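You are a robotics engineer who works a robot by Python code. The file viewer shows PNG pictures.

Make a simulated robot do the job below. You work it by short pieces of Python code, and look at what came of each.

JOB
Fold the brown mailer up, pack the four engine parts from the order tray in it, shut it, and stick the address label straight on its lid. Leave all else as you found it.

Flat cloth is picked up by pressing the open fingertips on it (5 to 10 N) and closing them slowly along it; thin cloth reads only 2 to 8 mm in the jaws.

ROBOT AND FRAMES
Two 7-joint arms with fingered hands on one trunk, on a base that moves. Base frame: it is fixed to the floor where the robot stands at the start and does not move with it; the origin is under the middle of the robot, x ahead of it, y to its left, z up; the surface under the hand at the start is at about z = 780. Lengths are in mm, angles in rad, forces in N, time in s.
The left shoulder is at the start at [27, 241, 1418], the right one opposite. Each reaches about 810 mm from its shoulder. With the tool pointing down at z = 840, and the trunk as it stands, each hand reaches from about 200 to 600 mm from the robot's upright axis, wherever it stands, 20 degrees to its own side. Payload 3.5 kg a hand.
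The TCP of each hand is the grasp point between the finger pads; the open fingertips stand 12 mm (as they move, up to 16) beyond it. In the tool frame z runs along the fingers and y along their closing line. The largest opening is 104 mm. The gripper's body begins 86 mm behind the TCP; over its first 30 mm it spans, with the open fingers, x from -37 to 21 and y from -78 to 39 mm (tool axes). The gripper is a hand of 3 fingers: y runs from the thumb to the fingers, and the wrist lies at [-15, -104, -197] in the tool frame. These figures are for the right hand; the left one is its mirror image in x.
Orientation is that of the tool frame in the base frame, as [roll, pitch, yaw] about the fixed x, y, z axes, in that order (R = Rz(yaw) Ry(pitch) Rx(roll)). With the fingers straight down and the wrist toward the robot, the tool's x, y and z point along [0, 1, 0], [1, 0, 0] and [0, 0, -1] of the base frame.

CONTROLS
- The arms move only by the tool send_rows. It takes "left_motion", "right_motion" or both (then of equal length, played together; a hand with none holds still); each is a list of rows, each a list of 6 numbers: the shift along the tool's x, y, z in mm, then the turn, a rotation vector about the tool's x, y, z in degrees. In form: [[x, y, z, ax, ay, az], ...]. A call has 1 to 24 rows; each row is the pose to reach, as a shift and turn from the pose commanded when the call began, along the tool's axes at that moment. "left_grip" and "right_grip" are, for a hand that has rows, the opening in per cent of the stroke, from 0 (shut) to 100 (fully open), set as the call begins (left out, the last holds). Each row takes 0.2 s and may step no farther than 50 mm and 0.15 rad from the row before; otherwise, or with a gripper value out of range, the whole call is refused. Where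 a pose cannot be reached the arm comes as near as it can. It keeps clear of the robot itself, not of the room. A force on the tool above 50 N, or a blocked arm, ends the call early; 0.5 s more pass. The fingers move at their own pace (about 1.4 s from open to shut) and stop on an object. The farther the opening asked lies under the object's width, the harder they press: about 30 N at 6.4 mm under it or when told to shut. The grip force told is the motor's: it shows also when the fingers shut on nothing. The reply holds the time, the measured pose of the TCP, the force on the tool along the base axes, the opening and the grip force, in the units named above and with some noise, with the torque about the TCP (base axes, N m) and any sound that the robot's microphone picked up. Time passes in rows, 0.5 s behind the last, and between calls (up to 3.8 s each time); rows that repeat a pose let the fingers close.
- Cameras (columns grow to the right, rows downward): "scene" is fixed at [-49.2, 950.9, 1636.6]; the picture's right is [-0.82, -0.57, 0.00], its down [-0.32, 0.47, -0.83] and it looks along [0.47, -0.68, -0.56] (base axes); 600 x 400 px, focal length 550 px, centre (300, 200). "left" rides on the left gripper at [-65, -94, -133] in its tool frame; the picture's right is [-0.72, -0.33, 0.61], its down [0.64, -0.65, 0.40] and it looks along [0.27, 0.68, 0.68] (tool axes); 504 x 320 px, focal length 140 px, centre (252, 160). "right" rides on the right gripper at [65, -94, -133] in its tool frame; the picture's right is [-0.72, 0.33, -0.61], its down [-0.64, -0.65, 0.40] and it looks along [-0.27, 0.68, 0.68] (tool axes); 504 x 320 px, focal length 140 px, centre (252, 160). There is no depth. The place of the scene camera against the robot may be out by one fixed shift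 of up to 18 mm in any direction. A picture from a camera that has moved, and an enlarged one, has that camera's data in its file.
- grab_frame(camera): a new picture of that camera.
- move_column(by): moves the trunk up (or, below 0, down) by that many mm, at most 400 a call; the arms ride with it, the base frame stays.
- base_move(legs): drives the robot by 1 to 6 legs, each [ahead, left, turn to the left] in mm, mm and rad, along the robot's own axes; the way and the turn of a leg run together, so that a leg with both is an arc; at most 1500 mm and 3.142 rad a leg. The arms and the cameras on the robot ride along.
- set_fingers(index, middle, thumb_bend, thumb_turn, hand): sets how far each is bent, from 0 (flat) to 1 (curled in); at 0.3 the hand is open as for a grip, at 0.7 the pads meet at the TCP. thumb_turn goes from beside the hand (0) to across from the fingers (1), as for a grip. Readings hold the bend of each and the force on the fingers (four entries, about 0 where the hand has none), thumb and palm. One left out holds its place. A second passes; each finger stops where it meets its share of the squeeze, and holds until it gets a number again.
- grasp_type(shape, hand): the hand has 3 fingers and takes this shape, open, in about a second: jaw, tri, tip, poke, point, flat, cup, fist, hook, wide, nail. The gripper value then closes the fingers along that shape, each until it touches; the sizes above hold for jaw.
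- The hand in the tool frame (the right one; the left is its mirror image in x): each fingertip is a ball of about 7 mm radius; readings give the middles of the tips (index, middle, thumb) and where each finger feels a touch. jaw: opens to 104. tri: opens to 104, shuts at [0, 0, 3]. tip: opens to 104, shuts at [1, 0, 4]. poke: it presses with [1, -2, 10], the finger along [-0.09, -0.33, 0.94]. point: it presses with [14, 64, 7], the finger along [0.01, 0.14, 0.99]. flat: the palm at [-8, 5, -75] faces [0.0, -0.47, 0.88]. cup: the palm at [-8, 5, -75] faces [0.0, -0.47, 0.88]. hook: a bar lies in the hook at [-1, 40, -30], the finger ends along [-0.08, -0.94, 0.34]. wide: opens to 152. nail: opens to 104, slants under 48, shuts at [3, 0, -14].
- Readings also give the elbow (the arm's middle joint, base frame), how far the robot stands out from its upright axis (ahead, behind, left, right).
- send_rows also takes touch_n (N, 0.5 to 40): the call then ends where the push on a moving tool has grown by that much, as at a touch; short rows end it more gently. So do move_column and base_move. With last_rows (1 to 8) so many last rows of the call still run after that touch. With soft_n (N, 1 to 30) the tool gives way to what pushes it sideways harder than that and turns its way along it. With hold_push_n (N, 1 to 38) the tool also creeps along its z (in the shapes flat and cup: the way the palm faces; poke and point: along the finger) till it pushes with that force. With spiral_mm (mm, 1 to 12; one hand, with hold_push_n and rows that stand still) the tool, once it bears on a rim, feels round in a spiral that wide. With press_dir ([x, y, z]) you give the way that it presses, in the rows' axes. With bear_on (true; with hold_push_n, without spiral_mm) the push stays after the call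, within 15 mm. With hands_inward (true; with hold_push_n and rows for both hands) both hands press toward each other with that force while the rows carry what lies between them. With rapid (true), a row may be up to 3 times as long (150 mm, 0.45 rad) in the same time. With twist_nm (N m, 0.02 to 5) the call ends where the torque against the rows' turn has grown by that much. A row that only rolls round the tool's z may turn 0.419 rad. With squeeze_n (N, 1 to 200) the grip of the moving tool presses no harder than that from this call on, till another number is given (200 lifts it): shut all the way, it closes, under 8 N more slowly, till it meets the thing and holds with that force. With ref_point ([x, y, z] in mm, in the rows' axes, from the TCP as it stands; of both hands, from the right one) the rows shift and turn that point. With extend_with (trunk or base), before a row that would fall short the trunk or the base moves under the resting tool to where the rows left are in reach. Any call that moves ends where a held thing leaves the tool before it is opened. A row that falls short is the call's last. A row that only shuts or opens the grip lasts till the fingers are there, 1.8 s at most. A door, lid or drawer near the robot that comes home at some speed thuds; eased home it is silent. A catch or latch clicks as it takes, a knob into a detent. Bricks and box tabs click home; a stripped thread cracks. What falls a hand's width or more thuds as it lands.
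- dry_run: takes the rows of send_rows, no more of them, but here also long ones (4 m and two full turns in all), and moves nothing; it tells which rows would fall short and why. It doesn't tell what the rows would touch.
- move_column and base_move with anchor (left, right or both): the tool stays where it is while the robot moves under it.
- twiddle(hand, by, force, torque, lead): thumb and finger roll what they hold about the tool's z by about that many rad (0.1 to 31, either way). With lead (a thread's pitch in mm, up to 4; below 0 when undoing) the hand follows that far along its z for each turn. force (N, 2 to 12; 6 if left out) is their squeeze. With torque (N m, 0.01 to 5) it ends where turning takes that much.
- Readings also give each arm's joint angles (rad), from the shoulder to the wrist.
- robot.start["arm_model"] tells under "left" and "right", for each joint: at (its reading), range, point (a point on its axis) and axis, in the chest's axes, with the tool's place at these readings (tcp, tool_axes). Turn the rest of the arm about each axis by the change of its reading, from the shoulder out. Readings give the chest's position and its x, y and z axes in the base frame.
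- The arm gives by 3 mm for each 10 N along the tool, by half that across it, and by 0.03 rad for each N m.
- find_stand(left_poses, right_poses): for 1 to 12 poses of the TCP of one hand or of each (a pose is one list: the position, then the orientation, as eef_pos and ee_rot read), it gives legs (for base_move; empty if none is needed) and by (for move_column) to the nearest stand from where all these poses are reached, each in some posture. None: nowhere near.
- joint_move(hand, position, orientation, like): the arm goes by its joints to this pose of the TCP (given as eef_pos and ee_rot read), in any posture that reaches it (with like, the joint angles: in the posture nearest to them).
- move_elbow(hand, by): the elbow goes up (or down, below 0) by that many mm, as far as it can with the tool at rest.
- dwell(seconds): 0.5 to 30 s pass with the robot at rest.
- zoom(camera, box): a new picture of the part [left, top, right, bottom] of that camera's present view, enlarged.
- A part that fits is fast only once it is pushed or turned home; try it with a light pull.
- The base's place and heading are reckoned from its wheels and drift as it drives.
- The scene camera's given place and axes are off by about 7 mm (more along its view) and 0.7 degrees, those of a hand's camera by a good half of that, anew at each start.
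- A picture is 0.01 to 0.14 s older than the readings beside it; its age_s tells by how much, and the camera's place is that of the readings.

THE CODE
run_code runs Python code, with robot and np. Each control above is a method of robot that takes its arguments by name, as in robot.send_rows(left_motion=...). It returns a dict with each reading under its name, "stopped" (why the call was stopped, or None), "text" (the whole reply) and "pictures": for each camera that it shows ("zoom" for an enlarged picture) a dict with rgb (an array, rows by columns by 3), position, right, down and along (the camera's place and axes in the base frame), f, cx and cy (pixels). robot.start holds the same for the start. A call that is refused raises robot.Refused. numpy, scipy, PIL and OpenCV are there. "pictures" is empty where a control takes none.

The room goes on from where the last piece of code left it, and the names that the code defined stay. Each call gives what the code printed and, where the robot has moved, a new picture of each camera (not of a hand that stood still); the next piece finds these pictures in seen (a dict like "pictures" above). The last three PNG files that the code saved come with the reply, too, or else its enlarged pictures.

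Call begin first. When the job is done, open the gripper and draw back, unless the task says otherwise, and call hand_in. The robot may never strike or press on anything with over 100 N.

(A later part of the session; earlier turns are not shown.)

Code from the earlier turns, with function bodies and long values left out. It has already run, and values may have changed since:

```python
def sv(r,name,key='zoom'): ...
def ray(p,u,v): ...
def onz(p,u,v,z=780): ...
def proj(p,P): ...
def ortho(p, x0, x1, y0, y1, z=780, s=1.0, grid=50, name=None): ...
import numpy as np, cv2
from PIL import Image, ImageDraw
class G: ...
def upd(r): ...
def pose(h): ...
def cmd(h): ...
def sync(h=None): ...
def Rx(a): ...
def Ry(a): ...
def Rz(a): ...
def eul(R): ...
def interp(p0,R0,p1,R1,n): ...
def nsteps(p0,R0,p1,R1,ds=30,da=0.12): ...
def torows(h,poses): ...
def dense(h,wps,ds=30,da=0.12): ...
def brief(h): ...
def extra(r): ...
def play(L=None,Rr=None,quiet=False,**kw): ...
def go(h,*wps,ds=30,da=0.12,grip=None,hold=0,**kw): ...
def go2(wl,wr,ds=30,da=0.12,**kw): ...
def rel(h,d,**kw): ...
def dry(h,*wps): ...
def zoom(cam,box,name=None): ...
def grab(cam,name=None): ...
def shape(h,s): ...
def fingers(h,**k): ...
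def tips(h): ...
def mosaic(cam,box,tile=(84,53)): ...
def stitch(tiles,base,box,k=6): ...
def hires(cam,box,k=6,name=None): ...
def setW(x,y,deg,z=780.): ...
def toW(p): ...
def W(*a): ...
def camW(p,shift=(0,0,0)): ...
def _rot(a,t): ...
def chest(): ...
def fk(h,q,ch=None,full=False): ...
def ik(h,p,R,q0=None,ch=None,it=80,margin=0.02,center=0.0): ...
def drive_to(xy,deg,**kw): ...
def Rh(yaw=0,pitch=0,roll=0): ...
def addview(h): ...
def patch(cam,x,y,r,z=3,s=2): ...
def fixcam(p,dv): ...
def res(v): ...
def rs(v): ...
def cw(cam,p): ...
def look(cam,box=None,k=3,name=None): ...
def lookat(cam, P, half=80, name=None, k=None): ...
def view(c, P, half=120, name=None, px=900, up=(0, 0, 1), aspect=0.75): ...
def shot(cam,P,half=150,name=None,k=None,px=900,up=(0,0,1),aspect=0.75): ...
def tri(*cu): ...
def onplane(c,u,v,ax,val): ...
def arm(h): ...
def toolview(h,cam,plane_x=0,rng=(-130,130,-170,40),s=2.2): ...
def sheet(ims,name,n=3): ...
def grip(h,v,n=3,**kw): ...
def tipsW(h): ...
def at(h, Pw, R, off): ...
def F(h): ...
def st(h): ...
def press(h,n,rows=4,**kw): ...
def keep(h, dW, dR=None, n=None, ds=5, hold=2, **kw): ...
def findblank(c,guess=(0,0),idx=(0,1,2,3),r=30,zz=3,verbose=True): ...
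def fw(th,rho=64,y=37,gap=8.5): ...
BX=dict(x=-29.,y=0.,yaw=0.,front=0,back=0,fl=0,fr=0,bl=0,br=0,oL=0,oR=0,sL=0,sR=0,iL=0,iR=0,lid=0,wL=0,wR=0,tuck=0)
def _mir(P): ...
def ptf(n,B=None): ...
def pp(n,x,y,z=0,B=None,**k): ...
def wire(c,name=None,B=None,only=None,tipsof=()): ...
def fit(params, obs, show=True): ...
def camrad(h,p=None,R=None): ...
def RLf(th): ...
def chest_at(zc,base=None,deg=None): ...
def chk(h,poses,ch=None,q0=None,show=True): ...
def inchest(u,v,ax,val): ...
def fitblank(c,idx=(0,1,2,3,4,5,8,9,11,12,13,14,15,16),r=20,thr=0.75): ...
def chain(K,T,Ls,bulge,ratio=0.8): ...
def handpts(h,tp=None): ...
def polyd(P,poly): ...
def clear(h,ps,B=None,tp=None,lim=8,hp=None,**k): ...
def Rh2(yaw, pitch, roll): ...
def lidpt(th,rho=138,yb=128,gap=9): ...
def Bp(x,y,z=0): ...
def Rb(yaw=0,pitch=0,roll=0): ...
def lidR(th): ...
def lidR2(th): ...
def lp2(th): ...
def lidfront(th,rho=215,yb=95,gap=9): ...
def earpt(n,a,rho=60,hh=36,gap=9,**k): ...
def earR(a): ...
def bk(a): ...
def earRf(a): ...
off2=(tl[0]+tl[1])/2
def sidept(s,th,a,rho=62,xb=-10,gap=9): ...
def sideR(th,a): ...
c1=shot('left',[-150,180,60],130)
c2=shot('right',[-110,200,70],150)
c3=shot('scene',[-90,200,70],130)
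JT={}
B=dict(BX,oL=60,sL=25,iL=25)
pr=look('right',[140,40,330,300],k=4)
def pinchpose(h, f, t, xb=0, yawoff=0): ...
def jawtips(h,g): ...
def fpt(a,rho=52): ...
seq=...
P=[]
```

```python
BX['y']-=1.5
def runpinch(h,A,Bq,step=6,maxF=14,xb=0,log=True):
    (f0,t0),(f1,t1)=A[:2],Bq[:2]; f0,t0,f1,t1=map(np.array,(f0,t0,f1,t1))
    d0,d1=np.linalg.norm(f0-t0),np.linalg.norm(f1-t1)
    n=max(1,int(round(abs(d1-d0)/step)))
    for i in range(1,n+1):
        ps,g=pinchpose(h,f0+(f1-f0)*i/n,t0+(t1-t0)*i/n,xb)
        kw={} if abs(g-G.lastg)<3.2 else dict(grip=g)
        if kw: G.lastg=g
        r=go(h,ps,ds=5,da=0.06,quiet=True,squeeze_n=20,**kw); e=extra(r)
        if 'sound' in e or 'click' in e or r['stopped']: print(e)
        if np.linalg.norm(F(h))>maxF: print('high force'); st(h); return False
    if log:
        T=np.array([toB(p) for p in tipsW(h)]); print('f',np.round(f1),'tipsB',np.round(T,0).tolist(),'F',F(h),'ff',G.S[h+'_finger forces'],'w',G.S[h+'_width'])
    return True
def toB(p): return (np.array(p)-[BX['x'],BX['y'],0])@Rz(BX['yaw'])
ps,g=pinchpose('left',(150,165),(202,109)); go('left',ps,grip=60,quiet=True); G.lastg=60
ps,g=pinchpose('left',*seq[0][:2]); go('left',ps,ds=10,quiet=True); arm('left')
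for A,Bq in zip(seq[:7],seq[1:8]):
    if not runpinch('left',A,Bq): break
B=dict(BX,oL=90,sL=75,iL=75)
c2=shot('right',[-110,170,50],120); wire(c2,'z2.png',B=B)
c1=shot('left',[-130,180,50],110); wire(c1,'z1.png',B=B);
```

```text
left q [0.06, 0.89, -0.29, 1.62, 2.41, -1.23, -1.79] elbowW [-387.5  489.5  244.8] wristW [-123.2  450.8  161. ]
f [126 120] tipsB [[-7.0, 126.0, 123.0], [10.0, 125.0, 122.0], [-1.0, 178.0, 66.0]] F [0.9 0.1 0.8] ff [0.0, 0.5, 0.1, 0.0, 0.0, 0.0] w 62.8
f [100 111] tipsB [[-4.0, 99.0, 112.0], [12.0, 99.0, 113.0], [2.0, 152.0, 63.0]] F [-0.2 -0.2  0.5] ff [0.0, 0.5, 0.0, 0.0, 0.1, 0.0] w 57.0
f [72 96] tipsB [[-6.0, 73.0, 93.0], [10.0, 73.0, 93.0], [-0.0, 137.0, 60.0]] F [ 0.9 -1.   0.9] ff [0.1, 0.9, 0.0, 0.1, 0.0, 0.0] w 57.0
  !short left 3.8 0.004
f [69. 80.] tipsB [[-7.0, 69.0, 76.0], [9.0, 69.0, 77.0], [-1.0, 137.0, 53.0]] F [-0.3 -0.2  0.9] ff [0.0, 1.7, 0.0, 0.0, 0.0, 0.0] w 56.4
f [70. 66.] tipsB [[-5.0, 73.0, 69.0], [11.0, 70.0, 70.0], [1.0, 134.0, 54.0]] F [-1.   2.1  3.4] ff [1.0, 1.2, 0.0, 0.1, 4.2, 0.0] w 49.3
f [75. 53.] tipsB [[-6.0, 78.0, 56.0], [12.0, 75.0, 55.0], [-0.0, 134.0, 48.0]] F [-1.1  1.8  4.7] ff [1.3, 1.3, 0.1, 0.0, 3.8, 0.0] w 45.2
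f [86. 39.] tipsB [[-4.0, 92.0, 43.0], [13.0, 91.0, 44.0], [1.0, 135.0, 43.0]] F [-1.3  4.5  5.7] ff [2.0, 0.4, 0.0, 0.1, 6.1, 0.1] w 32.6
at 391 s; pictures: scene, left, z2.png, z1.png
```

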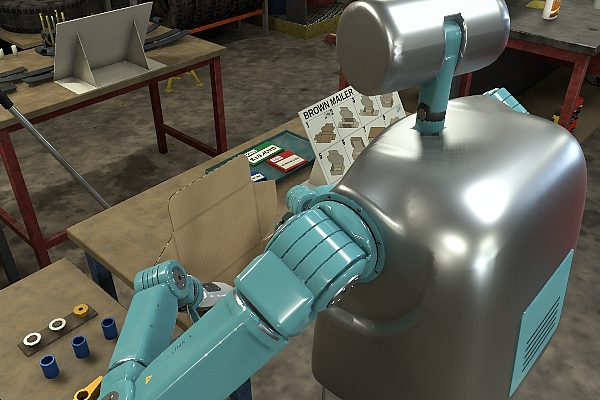

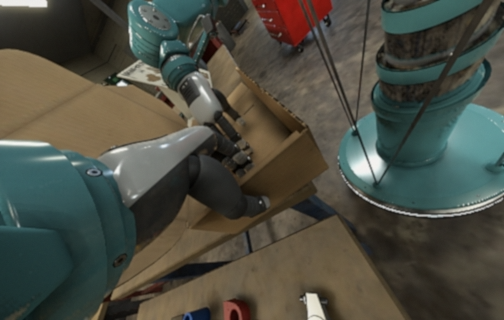

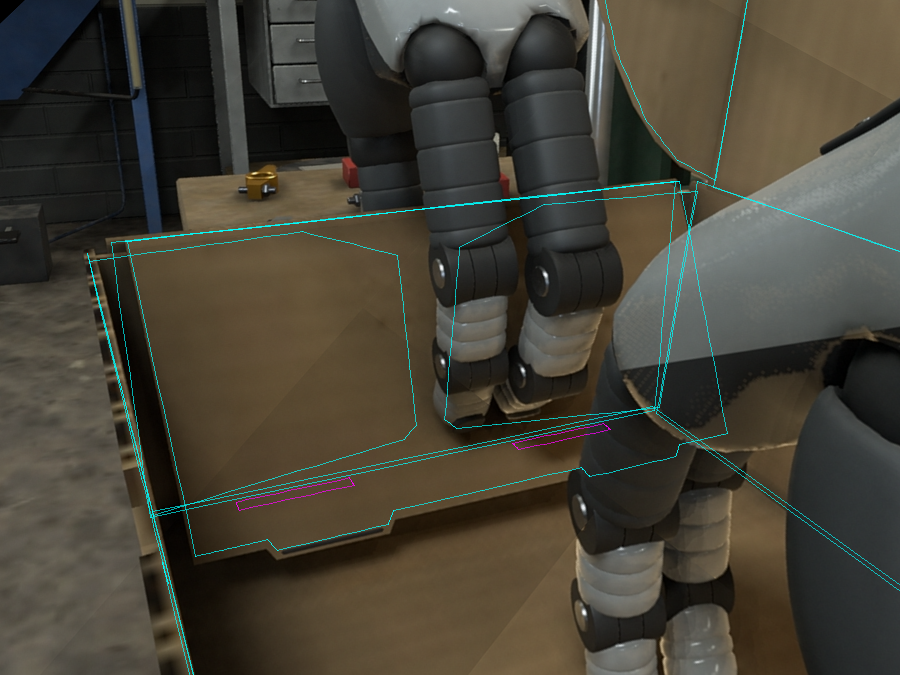

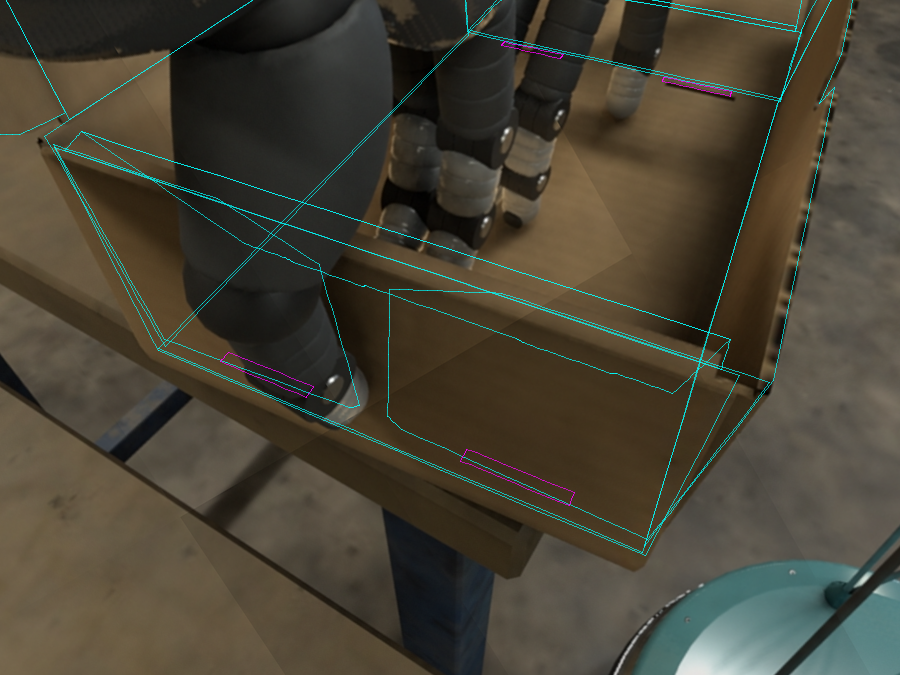

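```python
seq2=[(fpt(150),(134.5,39)),((98,36),(134.5,37)),((104,34),(134.5,35)),((110,33),(134.5,34))]
for A,Bq in zip(seq2[:-1],seq2[1:]):
    if not runpinch('left',A,Bq,step=5,maxF=18): break
r=grip('left',3,n=4,squeeze_n=20); print(r['text'])
B=dict(BX,oL=90,sL=90,iL=90)
c2=shot('right',[-110,170,40],110); wire(c2,'z2.png',B=B)
Image.fromarray(c2['rgb']).save('z3.png')
```

```text
f [98 36] tipsB [[-5.0, 102.0, 39.0], [12.0, 101.0, 39.0], [2.0, 134.0, 39.0]] F [-0.7  4.5  2. ] ff [7.8, 2.5, 0.0, 0.0, 14.3, 0.0] w 25.1
f [104  34] tipsB [[-3.0, 102.0, 39.0], [13.0, 103.0, 39.0], [3.0, 134.0, 40.0]] F [-0.5  1.8  6.5] ff [11.4, 4.3, 0.0, 0.0, 16.2, 0.0] w 21.9
  !short left 6.5 0.003
f [110  33] tipsB [[-6.0, 103.0, 40.0], [11.0, 102.0, 40.0], [0.0, 134.0, 41.0]] F [ 0.6 -2.7  6.7] ff [13.0, 6.5, 0.0, 0.0, 14.6, 0.1] w 22.1
  > left joints allow a turn about the tool's z of: [3.491, -2.618]
left: p=[486.4 408.3 822.6] F=[ 2.4 -4.1  7.9] T=[-0.15, 0.03, 0.03] w=22.1 gf=20.0 ff=[13.1, 6.5, 0.0, 0.1, 14.9, 0.0] W=[-109.4  185.6   42.6]
time: 394.9
left_eef_pos: [486.4, 408.3, 822.6]
left_ee_rot: [3.128, -0.001, -0.027]
left_force: [2.4, -4.1, 7.9]
left_mean force: [0.86, -3.95, 6.82]
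left_ft_torque: [-0.15, 0.03, 0.03]
left_width: 22.1
left_finger_force: 20.0
left_shape: jaw
left_bend: [0.64, 0.63, 0.62, 1.0]
left_finger forces: [13.1, 6.5, 0.0, 0.1, 14.9, 0.0]
left_fingertips: [[-5.9, 16.0, 2.9], [11.2, 17.0, 2.7], [-0.2, -14.4, 1.6]]
left_touch: [[-6.7, 11.7, 4.2], [10.8, 13.4, 5.1], [-0.3, -10.2, 2.0]]
left_joint angles: [0.504, 0.897, -0.836, 1.986, 1.314, -1.035, -0.766]
left_elbow: [328.1, 727.7, 1041.8]
right_eef_pos: [475.9, 254.6, 795.1]
right_ee_rot: [3.139, 0.007, 2.908]
right_force: [-0.9, 1.4, 18.2]
right_mean force: [-0.18, 0.44, 18.03]
right_still pressing with: 18
right_ft_torque: [-0.19, 0.04, -0.01]
right_width: 79.5
right_finger_force: 0.0
right_shape: jaw
right_bend: [0.4, 0.4, 0.39, 0.99]
right_finger forces: [0.1, 7.5, 0.1, 0.1, 10.2, 0.1]
right_fingertips: [[5.7, 47.4, 3.7], [-10.6, 45.8, 4.2], [0.0, -45.3, 4.2]]
right_touch: [-, [-8.5, 47.0, 13.1], [4.4, -51.2, 11.0]]
right_joint angles: [0.66, 0.4, -1.093, 1.773, 0.918, -1.073, -0.435]
right_elbow: [293.0, -69.9, 986.2]
left joints allow a turn about the tool's z of: [3.491, -2.618]
trunk travel left (down, up): [-319.0, 435.0]
robot x, y, heading: [111.8, 291.2, -0.127]
stands out: [419.0, 240.0, 539.0, 403.0]
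chest position: [153.1, 286.0, 1226.3]
chest axes: [[0.9857, -0.1268, -0.1109], [0.1276, 0.9918, 0.0004], [0.1099, -0.0145, 0.9938]]
at 395 s; pictures: scene, left, z2.png, z3.png
```

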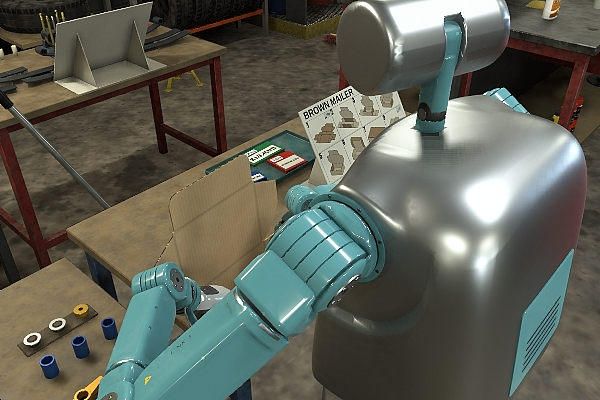

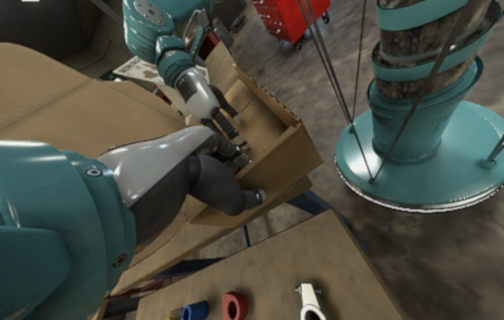

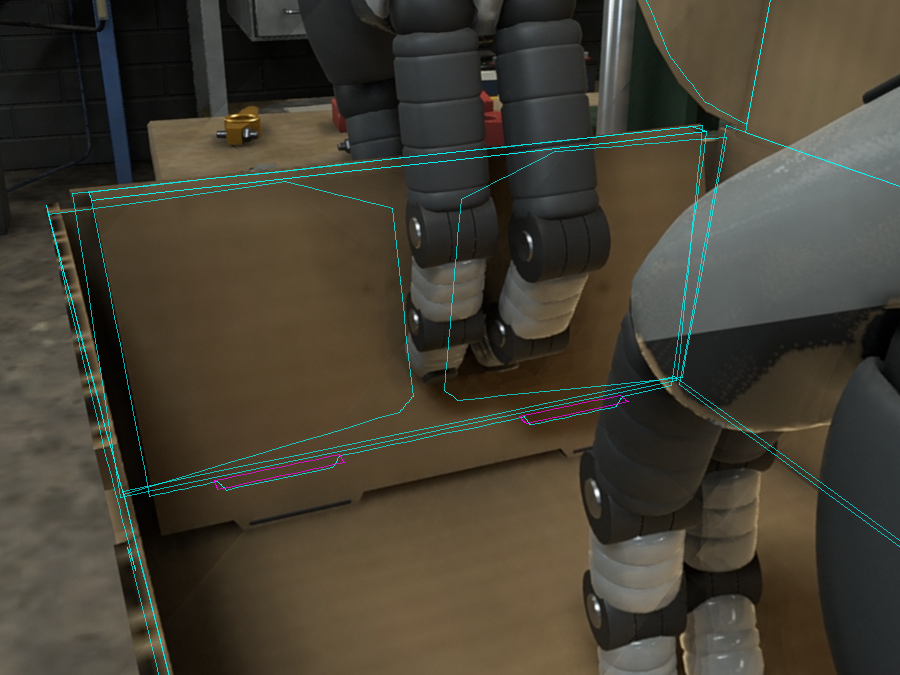

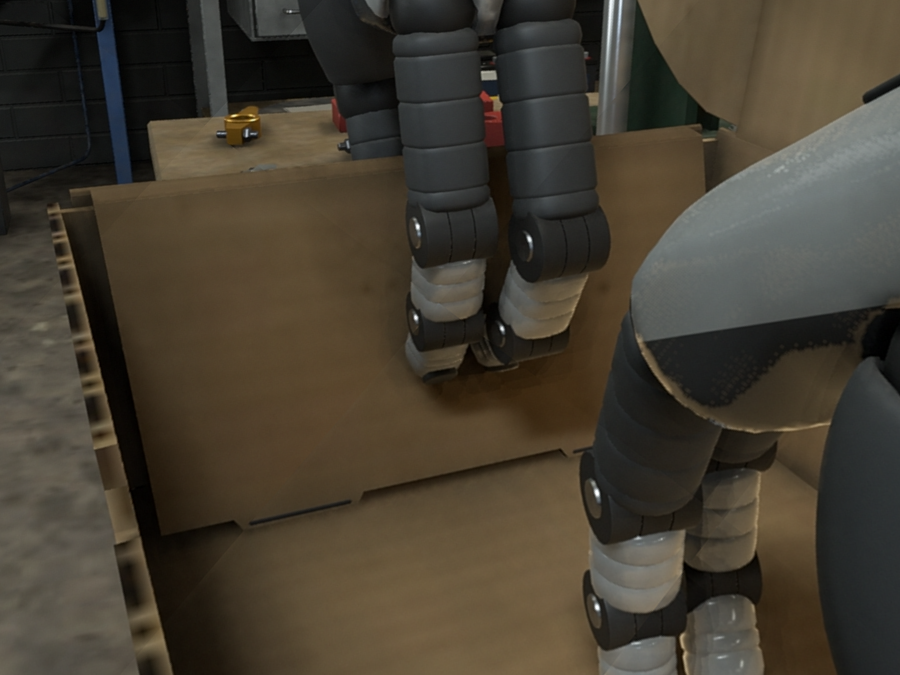

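```python
sync()
ps,g=pinchpose('left',(94,41),(135.5,42)); go('left',ps,grip=g,ds=4,hold=2,quiet=True); G.lastg=g; st('left')
ps,g=pinchpose('left',(86,19),(136,26)); print(g,clear('left',ps,tp=jawtips('left',g),oL=90,sL=80,iL=80,lim=6))
go('left',ps,grip=g,ds=4,hold=2,quiet=True); G.lastg=g; st('left')
seq2=[((86,19),(136,26)),((92,18),(134.5,25)),((98,18.5),(134.5,25)),((104,20),(134.5,25)),((110,21),(134.5,25))]
for A,Bq in zip(seq2[:-1],seq2[1:]):
    if not runpinch('left',A,Bq,step=6,maxF=18): break
c2=shot('right',[-110,170,40],110); wire(c2,'z2.png',B=B)
```

```text
!short left 6.3 0.002
left tipsW [[-112.4, 165.7, 36.8], [-94.8, 166.1, 38.3], [-109.2, 203.7, 38.2]] F [ 0.2 -0.6  1.2] ff [0.7, 0.5, 0.0, 0.0, 0.8, 0.1]
35.08425215909361 {'th1-oL': -1.8, 'th1-sL': -1.8, 'th2-oL': 0.2, 'th2-sL': 0.2, 'idx3-iL': 1.0, 'mid3-iL': 1.1, 'th3-oL': 2.5, 'th2-fl': 4.0, 'th1-iL': 4.0, 'th3-bl': 5.7, 'th3-fl': 5.7, 'th1-fl': 5.9}
left tipsW [[-113.4, 153.9, 20.2], [-95.7, 155.1, 21.3], [-111.2, 200.3, 27.5]] F [-0.7  3.6  3.2] ff [0.7, 0.3, 0.1, 0.0, 4.7, 0.0]
f [92 18] tipsB [[-6.0, 95.0, 18.0], [10.0, 94.0, 18.0], [-1.0, 134.0, 23.0]] F [-1.2  6.2  2.9] ff [6.5, 1.2, 0.0, 0.0, 14.1, 0.0] w 31.9
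f [98. 18.] tipsB [[-6.0, 99.0, 21.0], [9.0, 98.0, 20.0], [-1.0, 134.0, 27.0]] F [-1.6  3.8  2.9] ff [9.1, 4.0, 0.0, 0.1, 16.5, 0.0] w 24.1
f [104  20] tipsB [[-8.0, 104.0, 20.0], [9.0, 104.0, 19.0], [-0.0, 134.0, 24.0]] F [ 0.7  1.7 -0.2] ff [9.8, 4.6, 0.0, 0.1, 16.4, 0.1] w 20.5
f [110  21] tipsB [[-8.0, 108.0, 20.0], [9.0, 107.0, 20.0], [-1.0, 134.0, 25.0]] F [0.7 1.6 0.2] ff [8.7, 4.0, 0.0, 0.1, 14.7, 0.0] w 17.8
at 402 s; pictures: scene, left, z2.png
```

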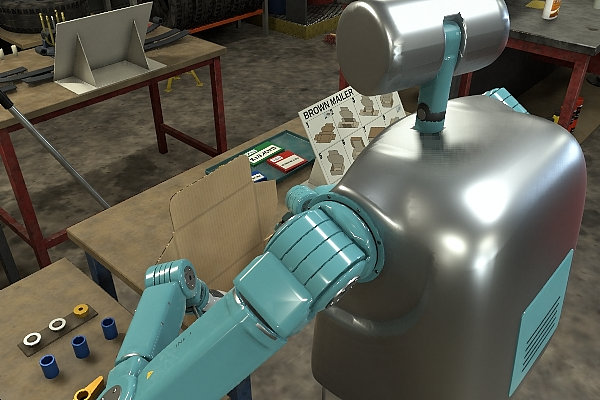

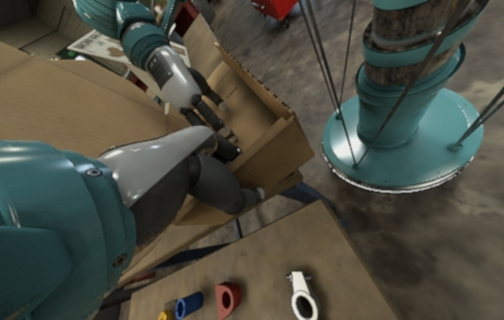

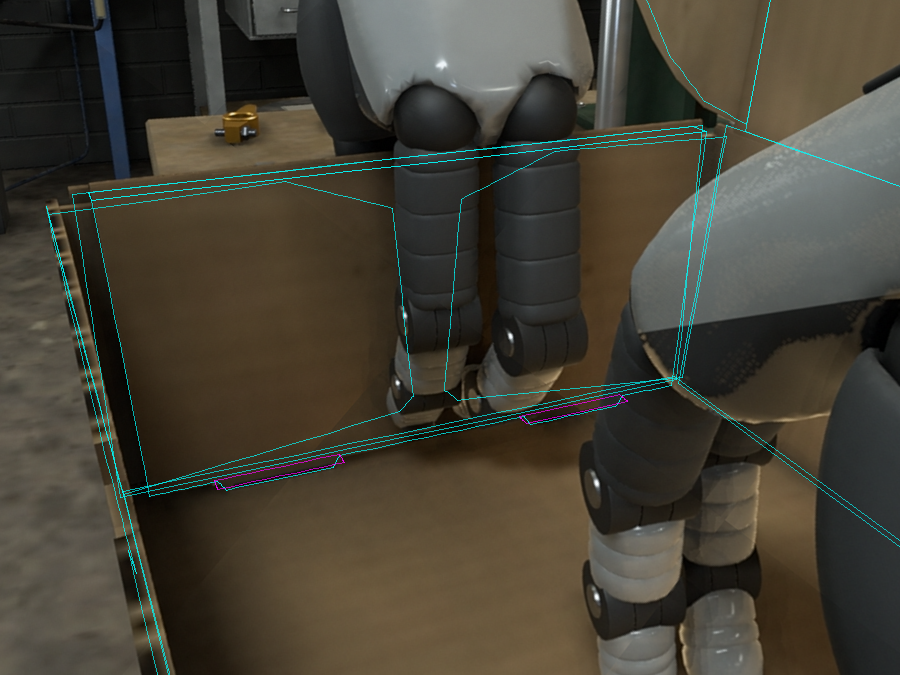

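```python
ps,g=pinchpose('left',(111,21),(134.5,25))
r=go('left',ps,grip=0,hold=4,squeeze_n=30); print(extra(r)); print(np.round([toB(p) for p in tipsW('left')],1))
c2=shot('right',[-110,185,15],90,'z2.png')
```

```text
> left joints allow a turn about the tool's z of: [3.316, -2.618]
left: p=[484.3 412.  805. ] F=[2.2 3.1 0.8] T=[-0.07, -0.06, 0.06] w=9.4 gf=30.0 ff=[14.7, 6.8, 0.1, 0.0, 25.0, 0.0] W=[-111.9  189.    25. ]
left joints allow a turn about the tool's z of: [3.316, -2.618]
[[-10.  115.6  21.9]
 [  8.5 114.2  21.9]
 [ -1.6 133.1  25.3]]
at 403 s; pictures: scene, left, z2.png
```

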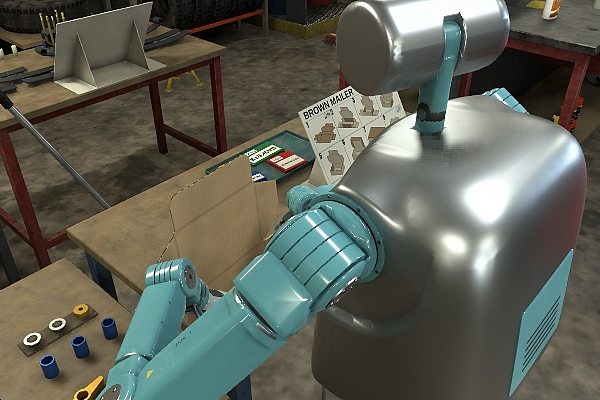

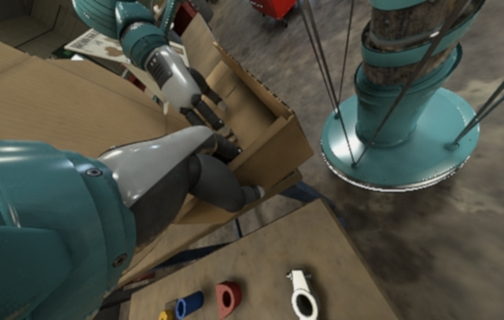

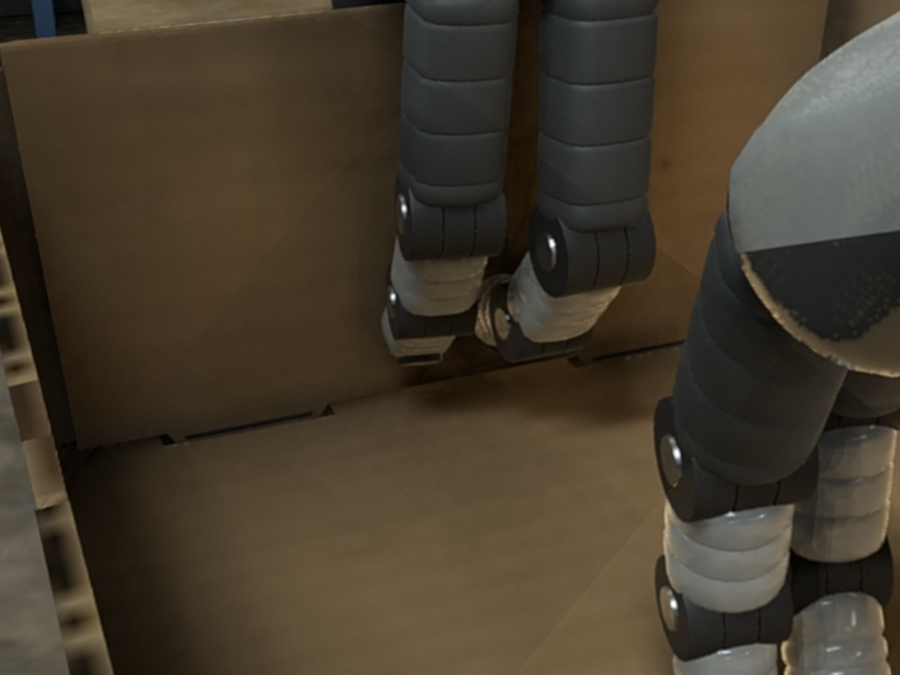

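```python
print([k for k in r.keys()])
r=keep('left',[0,0,-4],ds=2,hold=3); print(r['text'])
c2=shot('right',[-130,185,10],60,'z1.png')
r=keep('left',[0,-1,3],ds=2,hold=3,left_grip=16); print(extra(r),[k for k in r.keys() if 'sound' in k]); st('left')
c2=shot('right',[-130,185,10],60,'z2.png')
```

```text
['stopped', 'text', 'time', 'left_eef_pos', 'left_ee_rot', 'left_force', 'left_mean force', 'left_ft_torque', 'left_width', 'left_finger_force', 'left_shape', 'left_bend', 'left_finger forces', 'left_fingertips', 'left_touch', 'left_joint angles', 'left_elbow', 'right_eef_pos', 'right_ee_rot', 'right_force', 'right_mean force', 'right_still pressing with', 'right_ft_torque', 'right_width', 'right_finger_force', 'right_shape', 'right_bend', 'right_finger forces', 'right_fingertips', 'right_touch', 'right_joint angles', 'right_elbow', "left joints allow a turn about the tool's z of", 'trunk travel left (down, up)', 'robot x, y, heading', 'stands out', 'chest position', 'chest axes', 'pictures']
time: 404.6
left_eef_pos: [485.6, 411.0, 804.1]
left_ee_rot: [-3.017, 0.0, -0.03]
left_force: [-0.7, 7.4, 7.1]
left_mean force: [0.02, 7.11, 7.19]
left_ft_torque: [-0.01, -0.02, 0.08]
left_width: 9.0
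left_finger_force: 29.8
left_shape: jaw
left_bend: [0.7, 0.7, 0.66, 1.0]
left_finger forces: [14.7, 6.6, 0.1, 0.0, 29.2, 0.1]
left_fingertips: [[-8.2, 7.6, 2.2], [10.3, 9.0, 2.0], [0.2, -10.2, 1.0]]
left_touch: [[-7.1, 3.5, 3.6], [10.4, 4.0, 1.9], [-0.8, -5.6, 0.5]]
left_joint angles: [0.55, 0.838, -0.904, 1.976, 1.155, -1.138, -0.653]
left_elbow: [337.9, 713.6, 1031.6]
right_eef_pos: [476.8, 254.7, 794.8]
right_ee_rot: [3.13, 0.008, 2.907]
right_force: [-1.4, -3.4, 17.8]
right_mean force: [-0.68, -2.94, 18.56]
right_still pressing with: 18
right_ft_torque: [0.08, -0.08, 0.0]
right_width: 78.0
right_finger_force: 0.0
right_shape: jaw
right_bend: [0.4, 0.4, 0.4, 0.99]
right_finger forces: [0.0, 10.8, 0.0, 0.0, 7.3, 0.0]
right_fingertips: [[5.7, 46.8, 3.2], [-10.6, 46.9, 4.0], [0.4, -48.1, 2.9]]
right_touch: [-, [-8.2, 47.1, 11.5], [4.7, -55.0, 10.1]]
right_joint angles: [0.653, 0.407, -1.089, 1.775, 0.923, -1.061, -0.443]
right_elbow: [288.7, -71.3, 983.6]
left joints allow a turn about the tool's z of: [3.142, -2.618]
trunk travel left (down, up): [-319.0, 435.0]
robot x, y, heading: [111.8, 291.2, -0.127]
stands out: [418.0, 240.0, 525.0, 405.0]
chest position: [153.2, 286.5, 1226.6]
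chest axes: [[0.9857, -0.1268, -0.1106], [0.1276, 0.9918, -0.0002], [0.1097, -0.0139, 0.9939]]
left joints allow a turn about the tool's z of: [3.142, -2.618] | heard: click, click, click, click []
left tipsW [[-116.9, 174.4, 19.7], [-99.0, 176.8, 19.9], [-111.7, 201.4, 24.2]] F [-0.8  1.2  0.3] ff [0.0, 0.0, 0.1, 0.1, 1.1, 0.0]
at 406 s; pictures: scene, left, z1.png, z2.png
```

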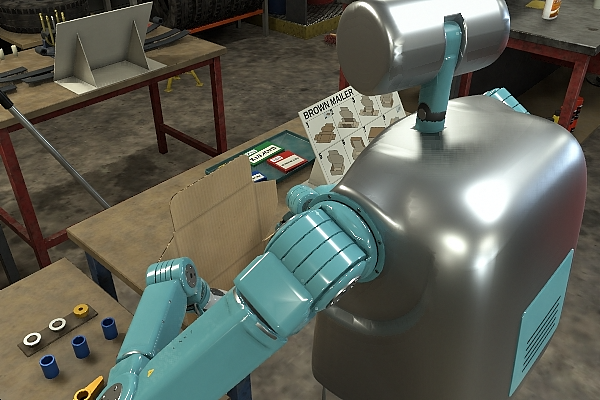

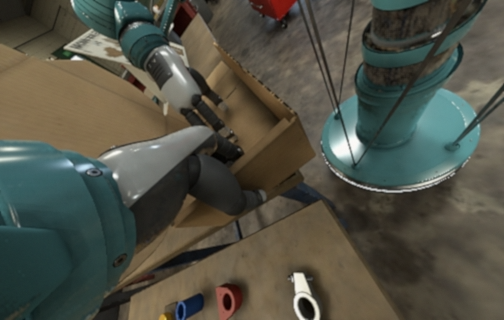

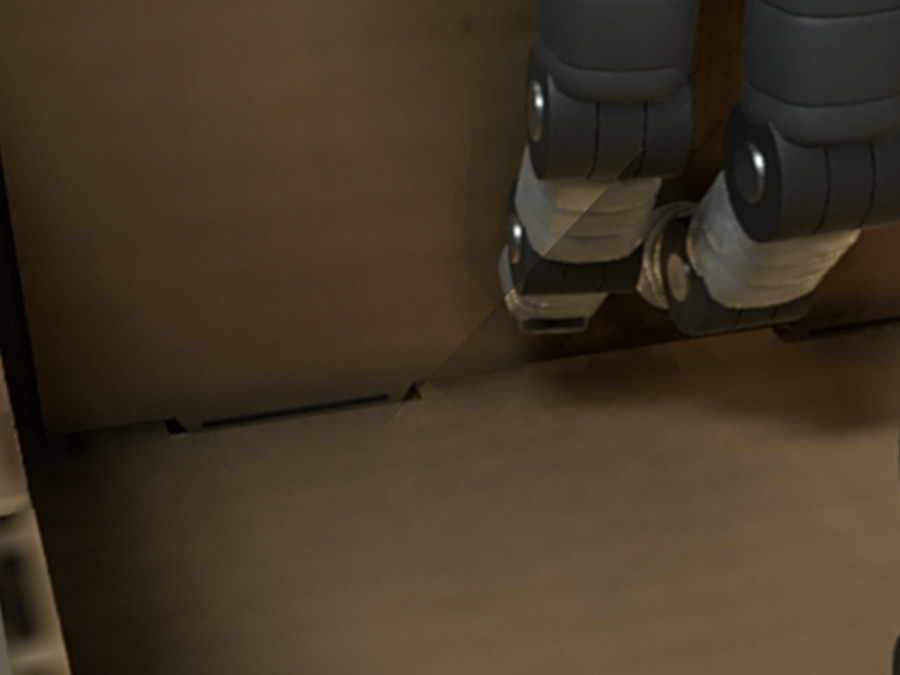

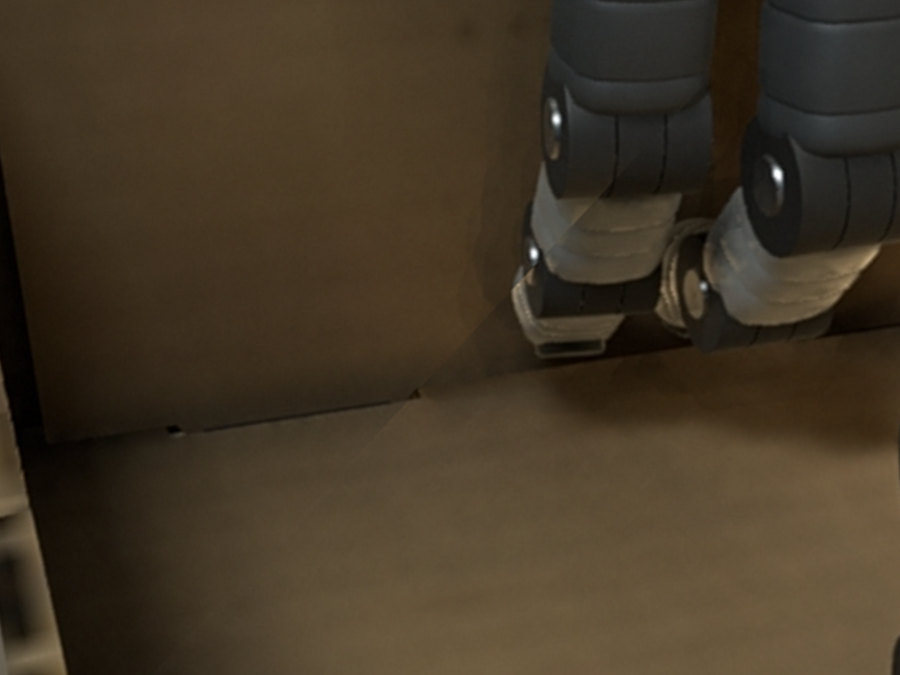

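```python
BX.update(oL=90,sL=90,iL=90,fl=90,bl=90,front=87,back=86)
sync()
ps,g=pinchpose('left',(102,50),(141,50)); go('left',ps,grip=g,ds=8,quiet=True); st('left')
rel('right',[0,0,25],ds=10,quiet=True); go('right',(W(Bp(-10,-110,140)),Rb(60)),(W(-150,-200,170),Rh(35)),quiet=True)
ps,g=pinchpose('left',(110,50),(134,50)); go('left',ps,quiet=True); grip('left',0,n=5,squeeze_n=20,quiet=True); st('left')
c2=shot('right',[-100,80,50],230); wire(c2,'z1.png')
def movebox(h,x,y,yaw,dz=0.5,ds=5,da=0.03):
    p,R=cmd(h); pb=toB(toW(p)); Rr=(G.WR@Rz(BX['yaw'])).T@R
    BX.update(x=x,y=y,yaw=yaw)
    return go(h,(W(Bp(*pb)+[0,0,dz]),G.WR@Rz(yaw)@Rr),ds=ds,da=da,hold=2,quiet=True)
movebox('left',-108,40,-9); st('left')
pr=look('right',[0,20,300,300],k=3); c2=view(pr,[-100,20,50],260); wire(c2,'z2.png');
```

```text
left tipsW [[-114.4, 167.4, 51.3], [-98.0, 169.3, 51.8], [-113.6, 207.9, 51.0]] F [-0.8 -0.  -0.4] ff [0.0, 0.0, 0.0, 0.0, 0.0, 0.0]
  !short right 9.3 0.012
  !short right 73.7 0.232
left tipsW [[-119.9, 181.7, 50.3], [-99.2, 181.2, 49.3], [-113.1, 199.2, 50.8]] F [0.3 0.  0.7] ff [13.4, 7.3, 0.0, 0.0, 20.9, 0.1]
left tipsW [[-97.2, 154.5, 52.5], [-80.4, 153.1, 53.0], [-90.1, 172.3, 53.1]] F [-1.4  0.4 -1.5] ff [13.7, 5.6, 0.1, 0.1, 19.2, 0.0]
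at 416 s; pictures: scene, right, left, z1.png, z2.png
```

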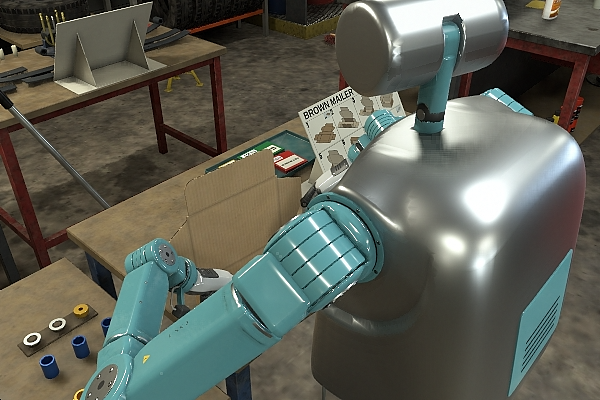

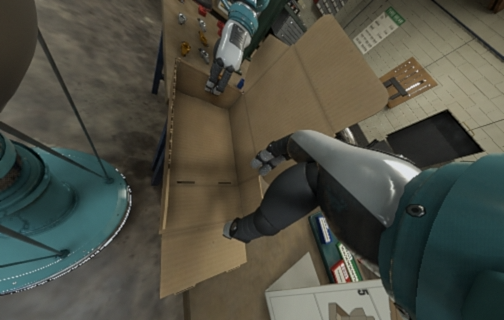

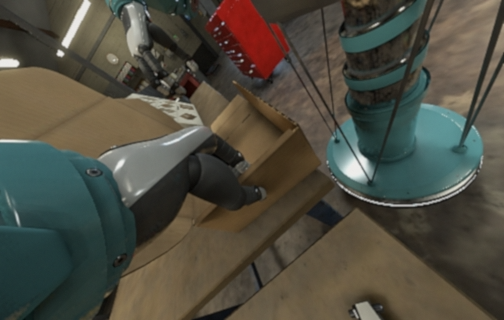

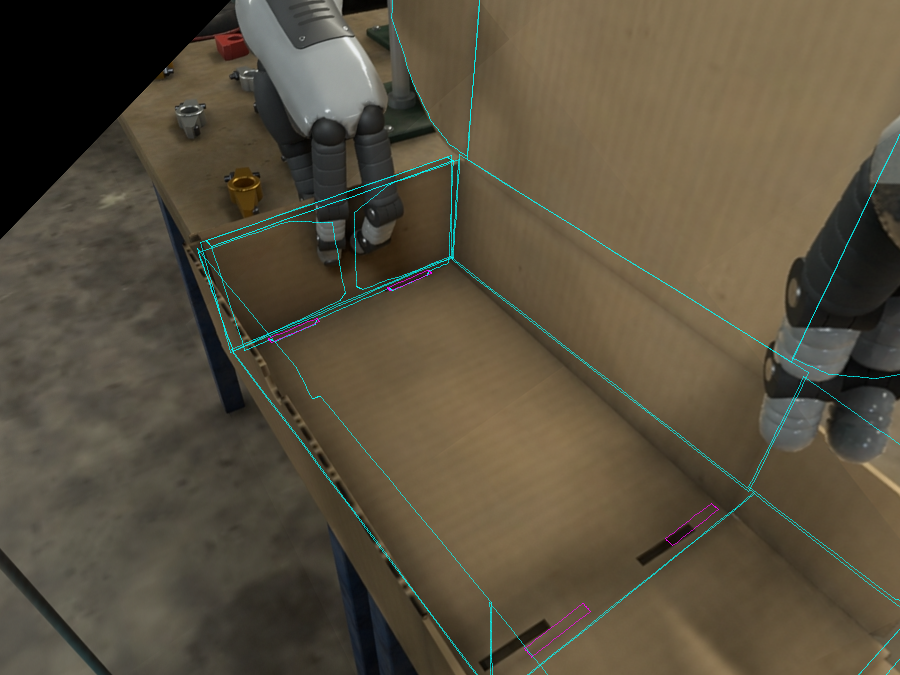

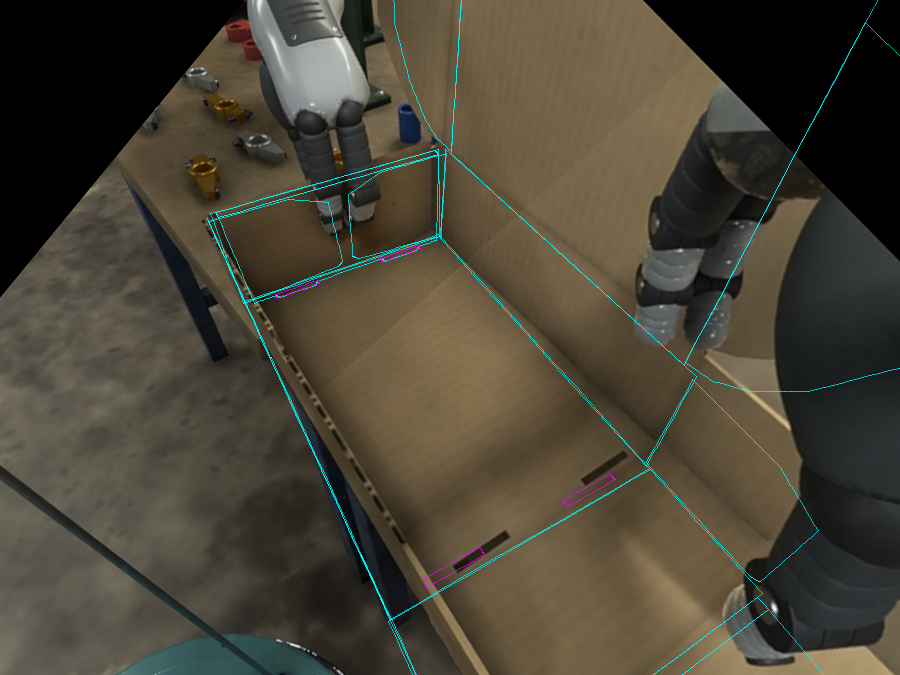

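```python
print(brief('right')); 
fit(['x','y','yaw'],[(c2,456,569,'base',-59.5,-118.6,1.6),(c2,507,534,'base',-26.5,-118.6,1.6),(c2,583,483,'base',26.5,-118.6,1.6),(c2,626,454,'base',59.5,-118.6,1.6),(c2,277,298,'base',-59.5,116.5,1.6),(c2,421,248,'base',59.5,116.5,1.6)])
print(clear('right',pose('right'),lim=30))
r=upd(robot.move_column(by=70,anchor='both')); sync(); print(extra(r),G.S['chest position'])
go('right',(W(-140,-150,150),Rh(50))); arm('right'); arm('left'); st('left')
pr=look('right',[0,20,300,320],k=3); c2=view(pr,[-100,0,50],260); wire(c2,'z2.png');
```

```text
right: p=[428.8  95.6 936.3] F=[ 0.3  0.2 -0.3] T=[0.01, -0.02, 0.0] w=77.0 gf=0.1 ff=[0.1, 0.0, 0.0, 0.0, 0.0, 0.0] W=[-125.2 -132.   156.3]
{'x': -99.1, 'y': 41.1, 'yaw': -5.4} resid mm [-0.6  0.1  0.3  0.2  0.4  0.6  0.4  1.   1.8  0.6 -2.3 -3.1]
{}
 [138.7, 287.5, 1295.4]
  > right joints allow a turn about the tool's z of: [1.745, -4.363]
right: p=[409.4  78.7 930.7] F=[ 0.2  0.1 -1. ] T=[-0.01, 0.0, -0.04] w=76.9 gf=0.0 ff=[0.0, 0.0, 0.1, 0.1, 0.0, 0.0] W=[-142.2 -151.3  150.7]
right q [0.27, 1.02, -0.74, 2.35, 0.75, -1.0, 0.18] elbowW [-360.  -466.9  347.5] wristW [-196.6 -239.7  348.2]
left q [0.59, 0.67, -0.95, 1.57, 1.48, -1.12, -1.23] elbowW [-279.9  431.2  306.1] wristW [-56.6 273.  247.1]
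left tipsW [[-94.4, 156.8, 52.3], [-80.8, 152.2, 52.1], [-85.8, 172.5, 51.7]] F [-0.4  0.2 -1.5] ff [12.8, 8.0, 0.0, 0.0, 20.6, 0.0]
at 419 s; pictures: scene, right, z2.png
```

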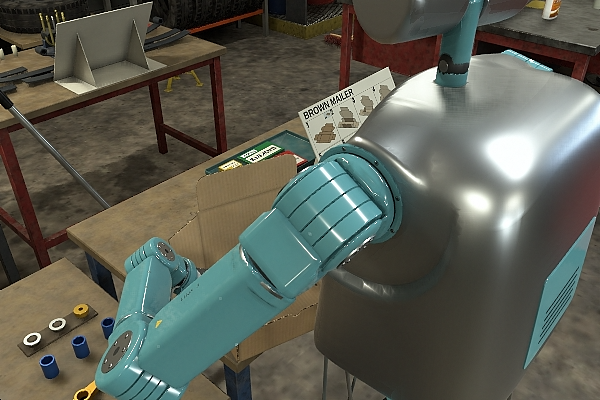

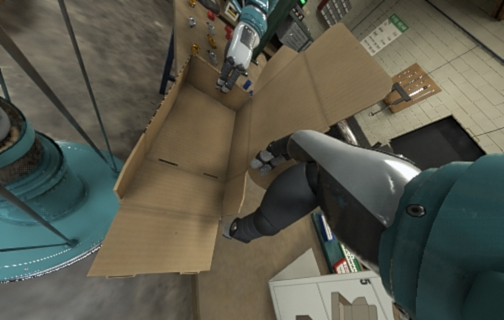

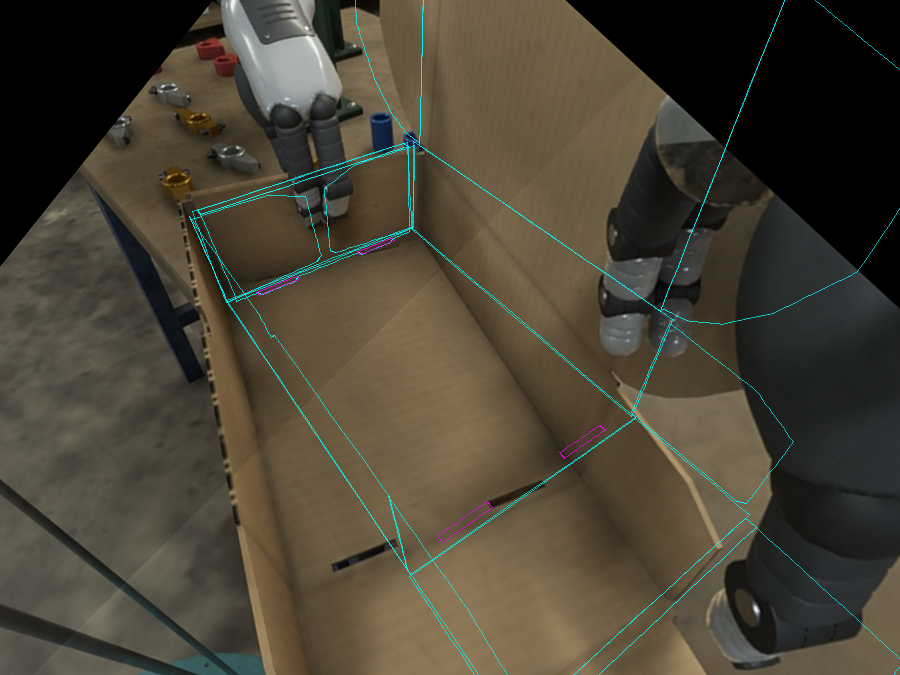

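```python
fit(['x','y','yaw'],[(c2,332,569,'base',-59.5,-118.6,1.6),(c2,395,542,'base',-26.5,-118.6,1.6),(c2,489,504,'base',26.5,-118.6,1.6),(c2,545,484,'base',59.5,-118.6,1.6),(c2,422,238,'base',80,117,1.6)])
print(np.degrees(np.arctan2(*(G.WR.T@pose('left')[1][:,1])[[1,0]])))
def slotfit(c,idx=(2,3),r=14):
    # dark slot blobs on the right side
    Rb_=Rz(BX['yaw']); cb=dict(c); cb['position']=(c['position']-[BX['x'],BX['y'],0])@Rb_
    for k in('right','down','along'): cb[k]=c[k]@Rb_
    ortho(cb,-140,140,-300,160,z=3.2,s=2,grid=20,name='o1.png')
p,R=cmd('left'); go('left',(p+G.WR@[4,-4,-1.5],Rz(5)@R),ds=3,da=0.02,hold=2,quiet=True); st('left')
pr=look('right',[0,20,300,320],k=3); c2=view(pr,[-100,0,50],260); wire(c2,'z2.png');
```

```text
{'x': -125.5, 'y': 47.2, 'yaw': -17.9} resid mm [ 0.5 -1.1  0.5 -0.3  0.1  0.  -1.3 -0.8  0.3  3.9]
-98.96206966789295
left tipsW [[-90.1, 151.1, 50.8], [-74.7, 148.5, 50.7], [-83.1, 168.2, 50.6]] F [ 0.6 -0.5  0.3] ff [12.6, 7.4, 0.0, 0.0, 19.9, 0.1]
at 420 s; pictures: scene, left, z2.png
```

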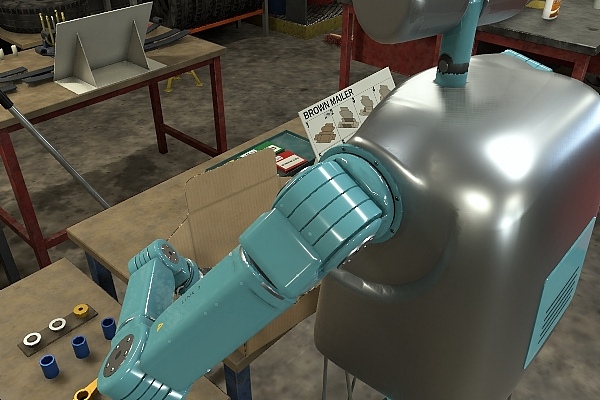

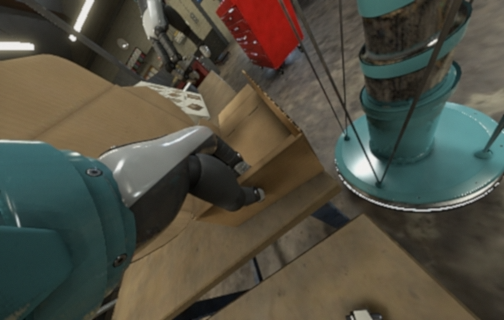

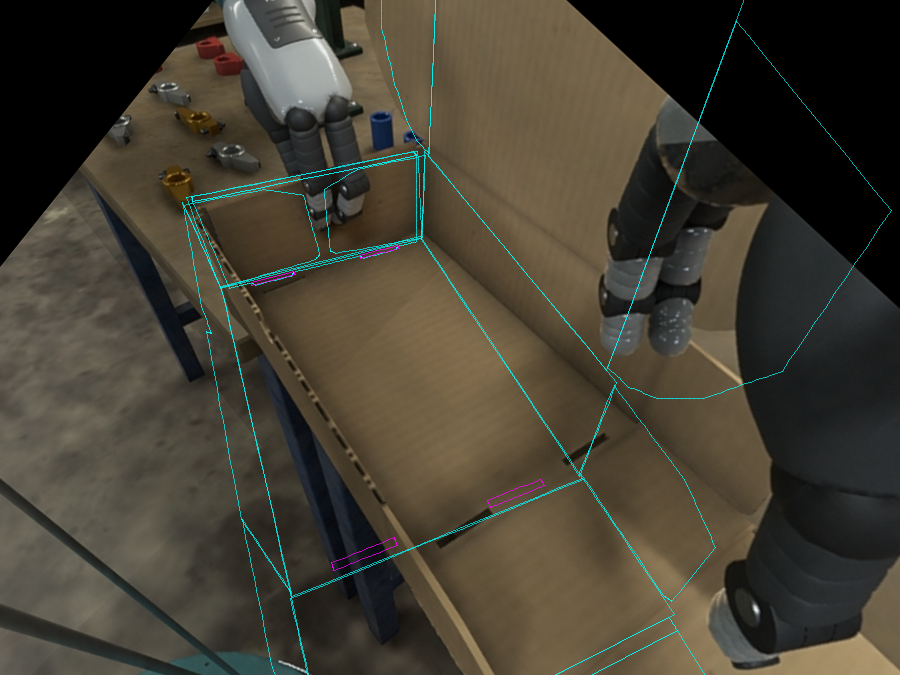

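```python
rel('left',G.WR@[-10,0,-1.5],ds=3,hold=3,quiet=True); st('left')
grip('left',35,n=4,quiet=True)
rel('left',[0,0,65],ds=15,quiet=True)
pr=look('right',[0,20,300,320],k=3); c2=view(pr,[-100,0,50],260)
BX.update(x=-110,y=38,yaw=-6); wire(c2,'z2.png')
slotfit(pr)
```

```text
left tipsW [[-105.5, 152.7, 49.5], [-84.1, 149.7, 49.5], [-95.8, 169.6, 49.4]] F [0.5 0.4 0.3] ff [14.7, 6.2, 0.0, 0.1, 20.7, 0.1]
at 425 s; pictures: scene, left, z2.png, o1.png
```

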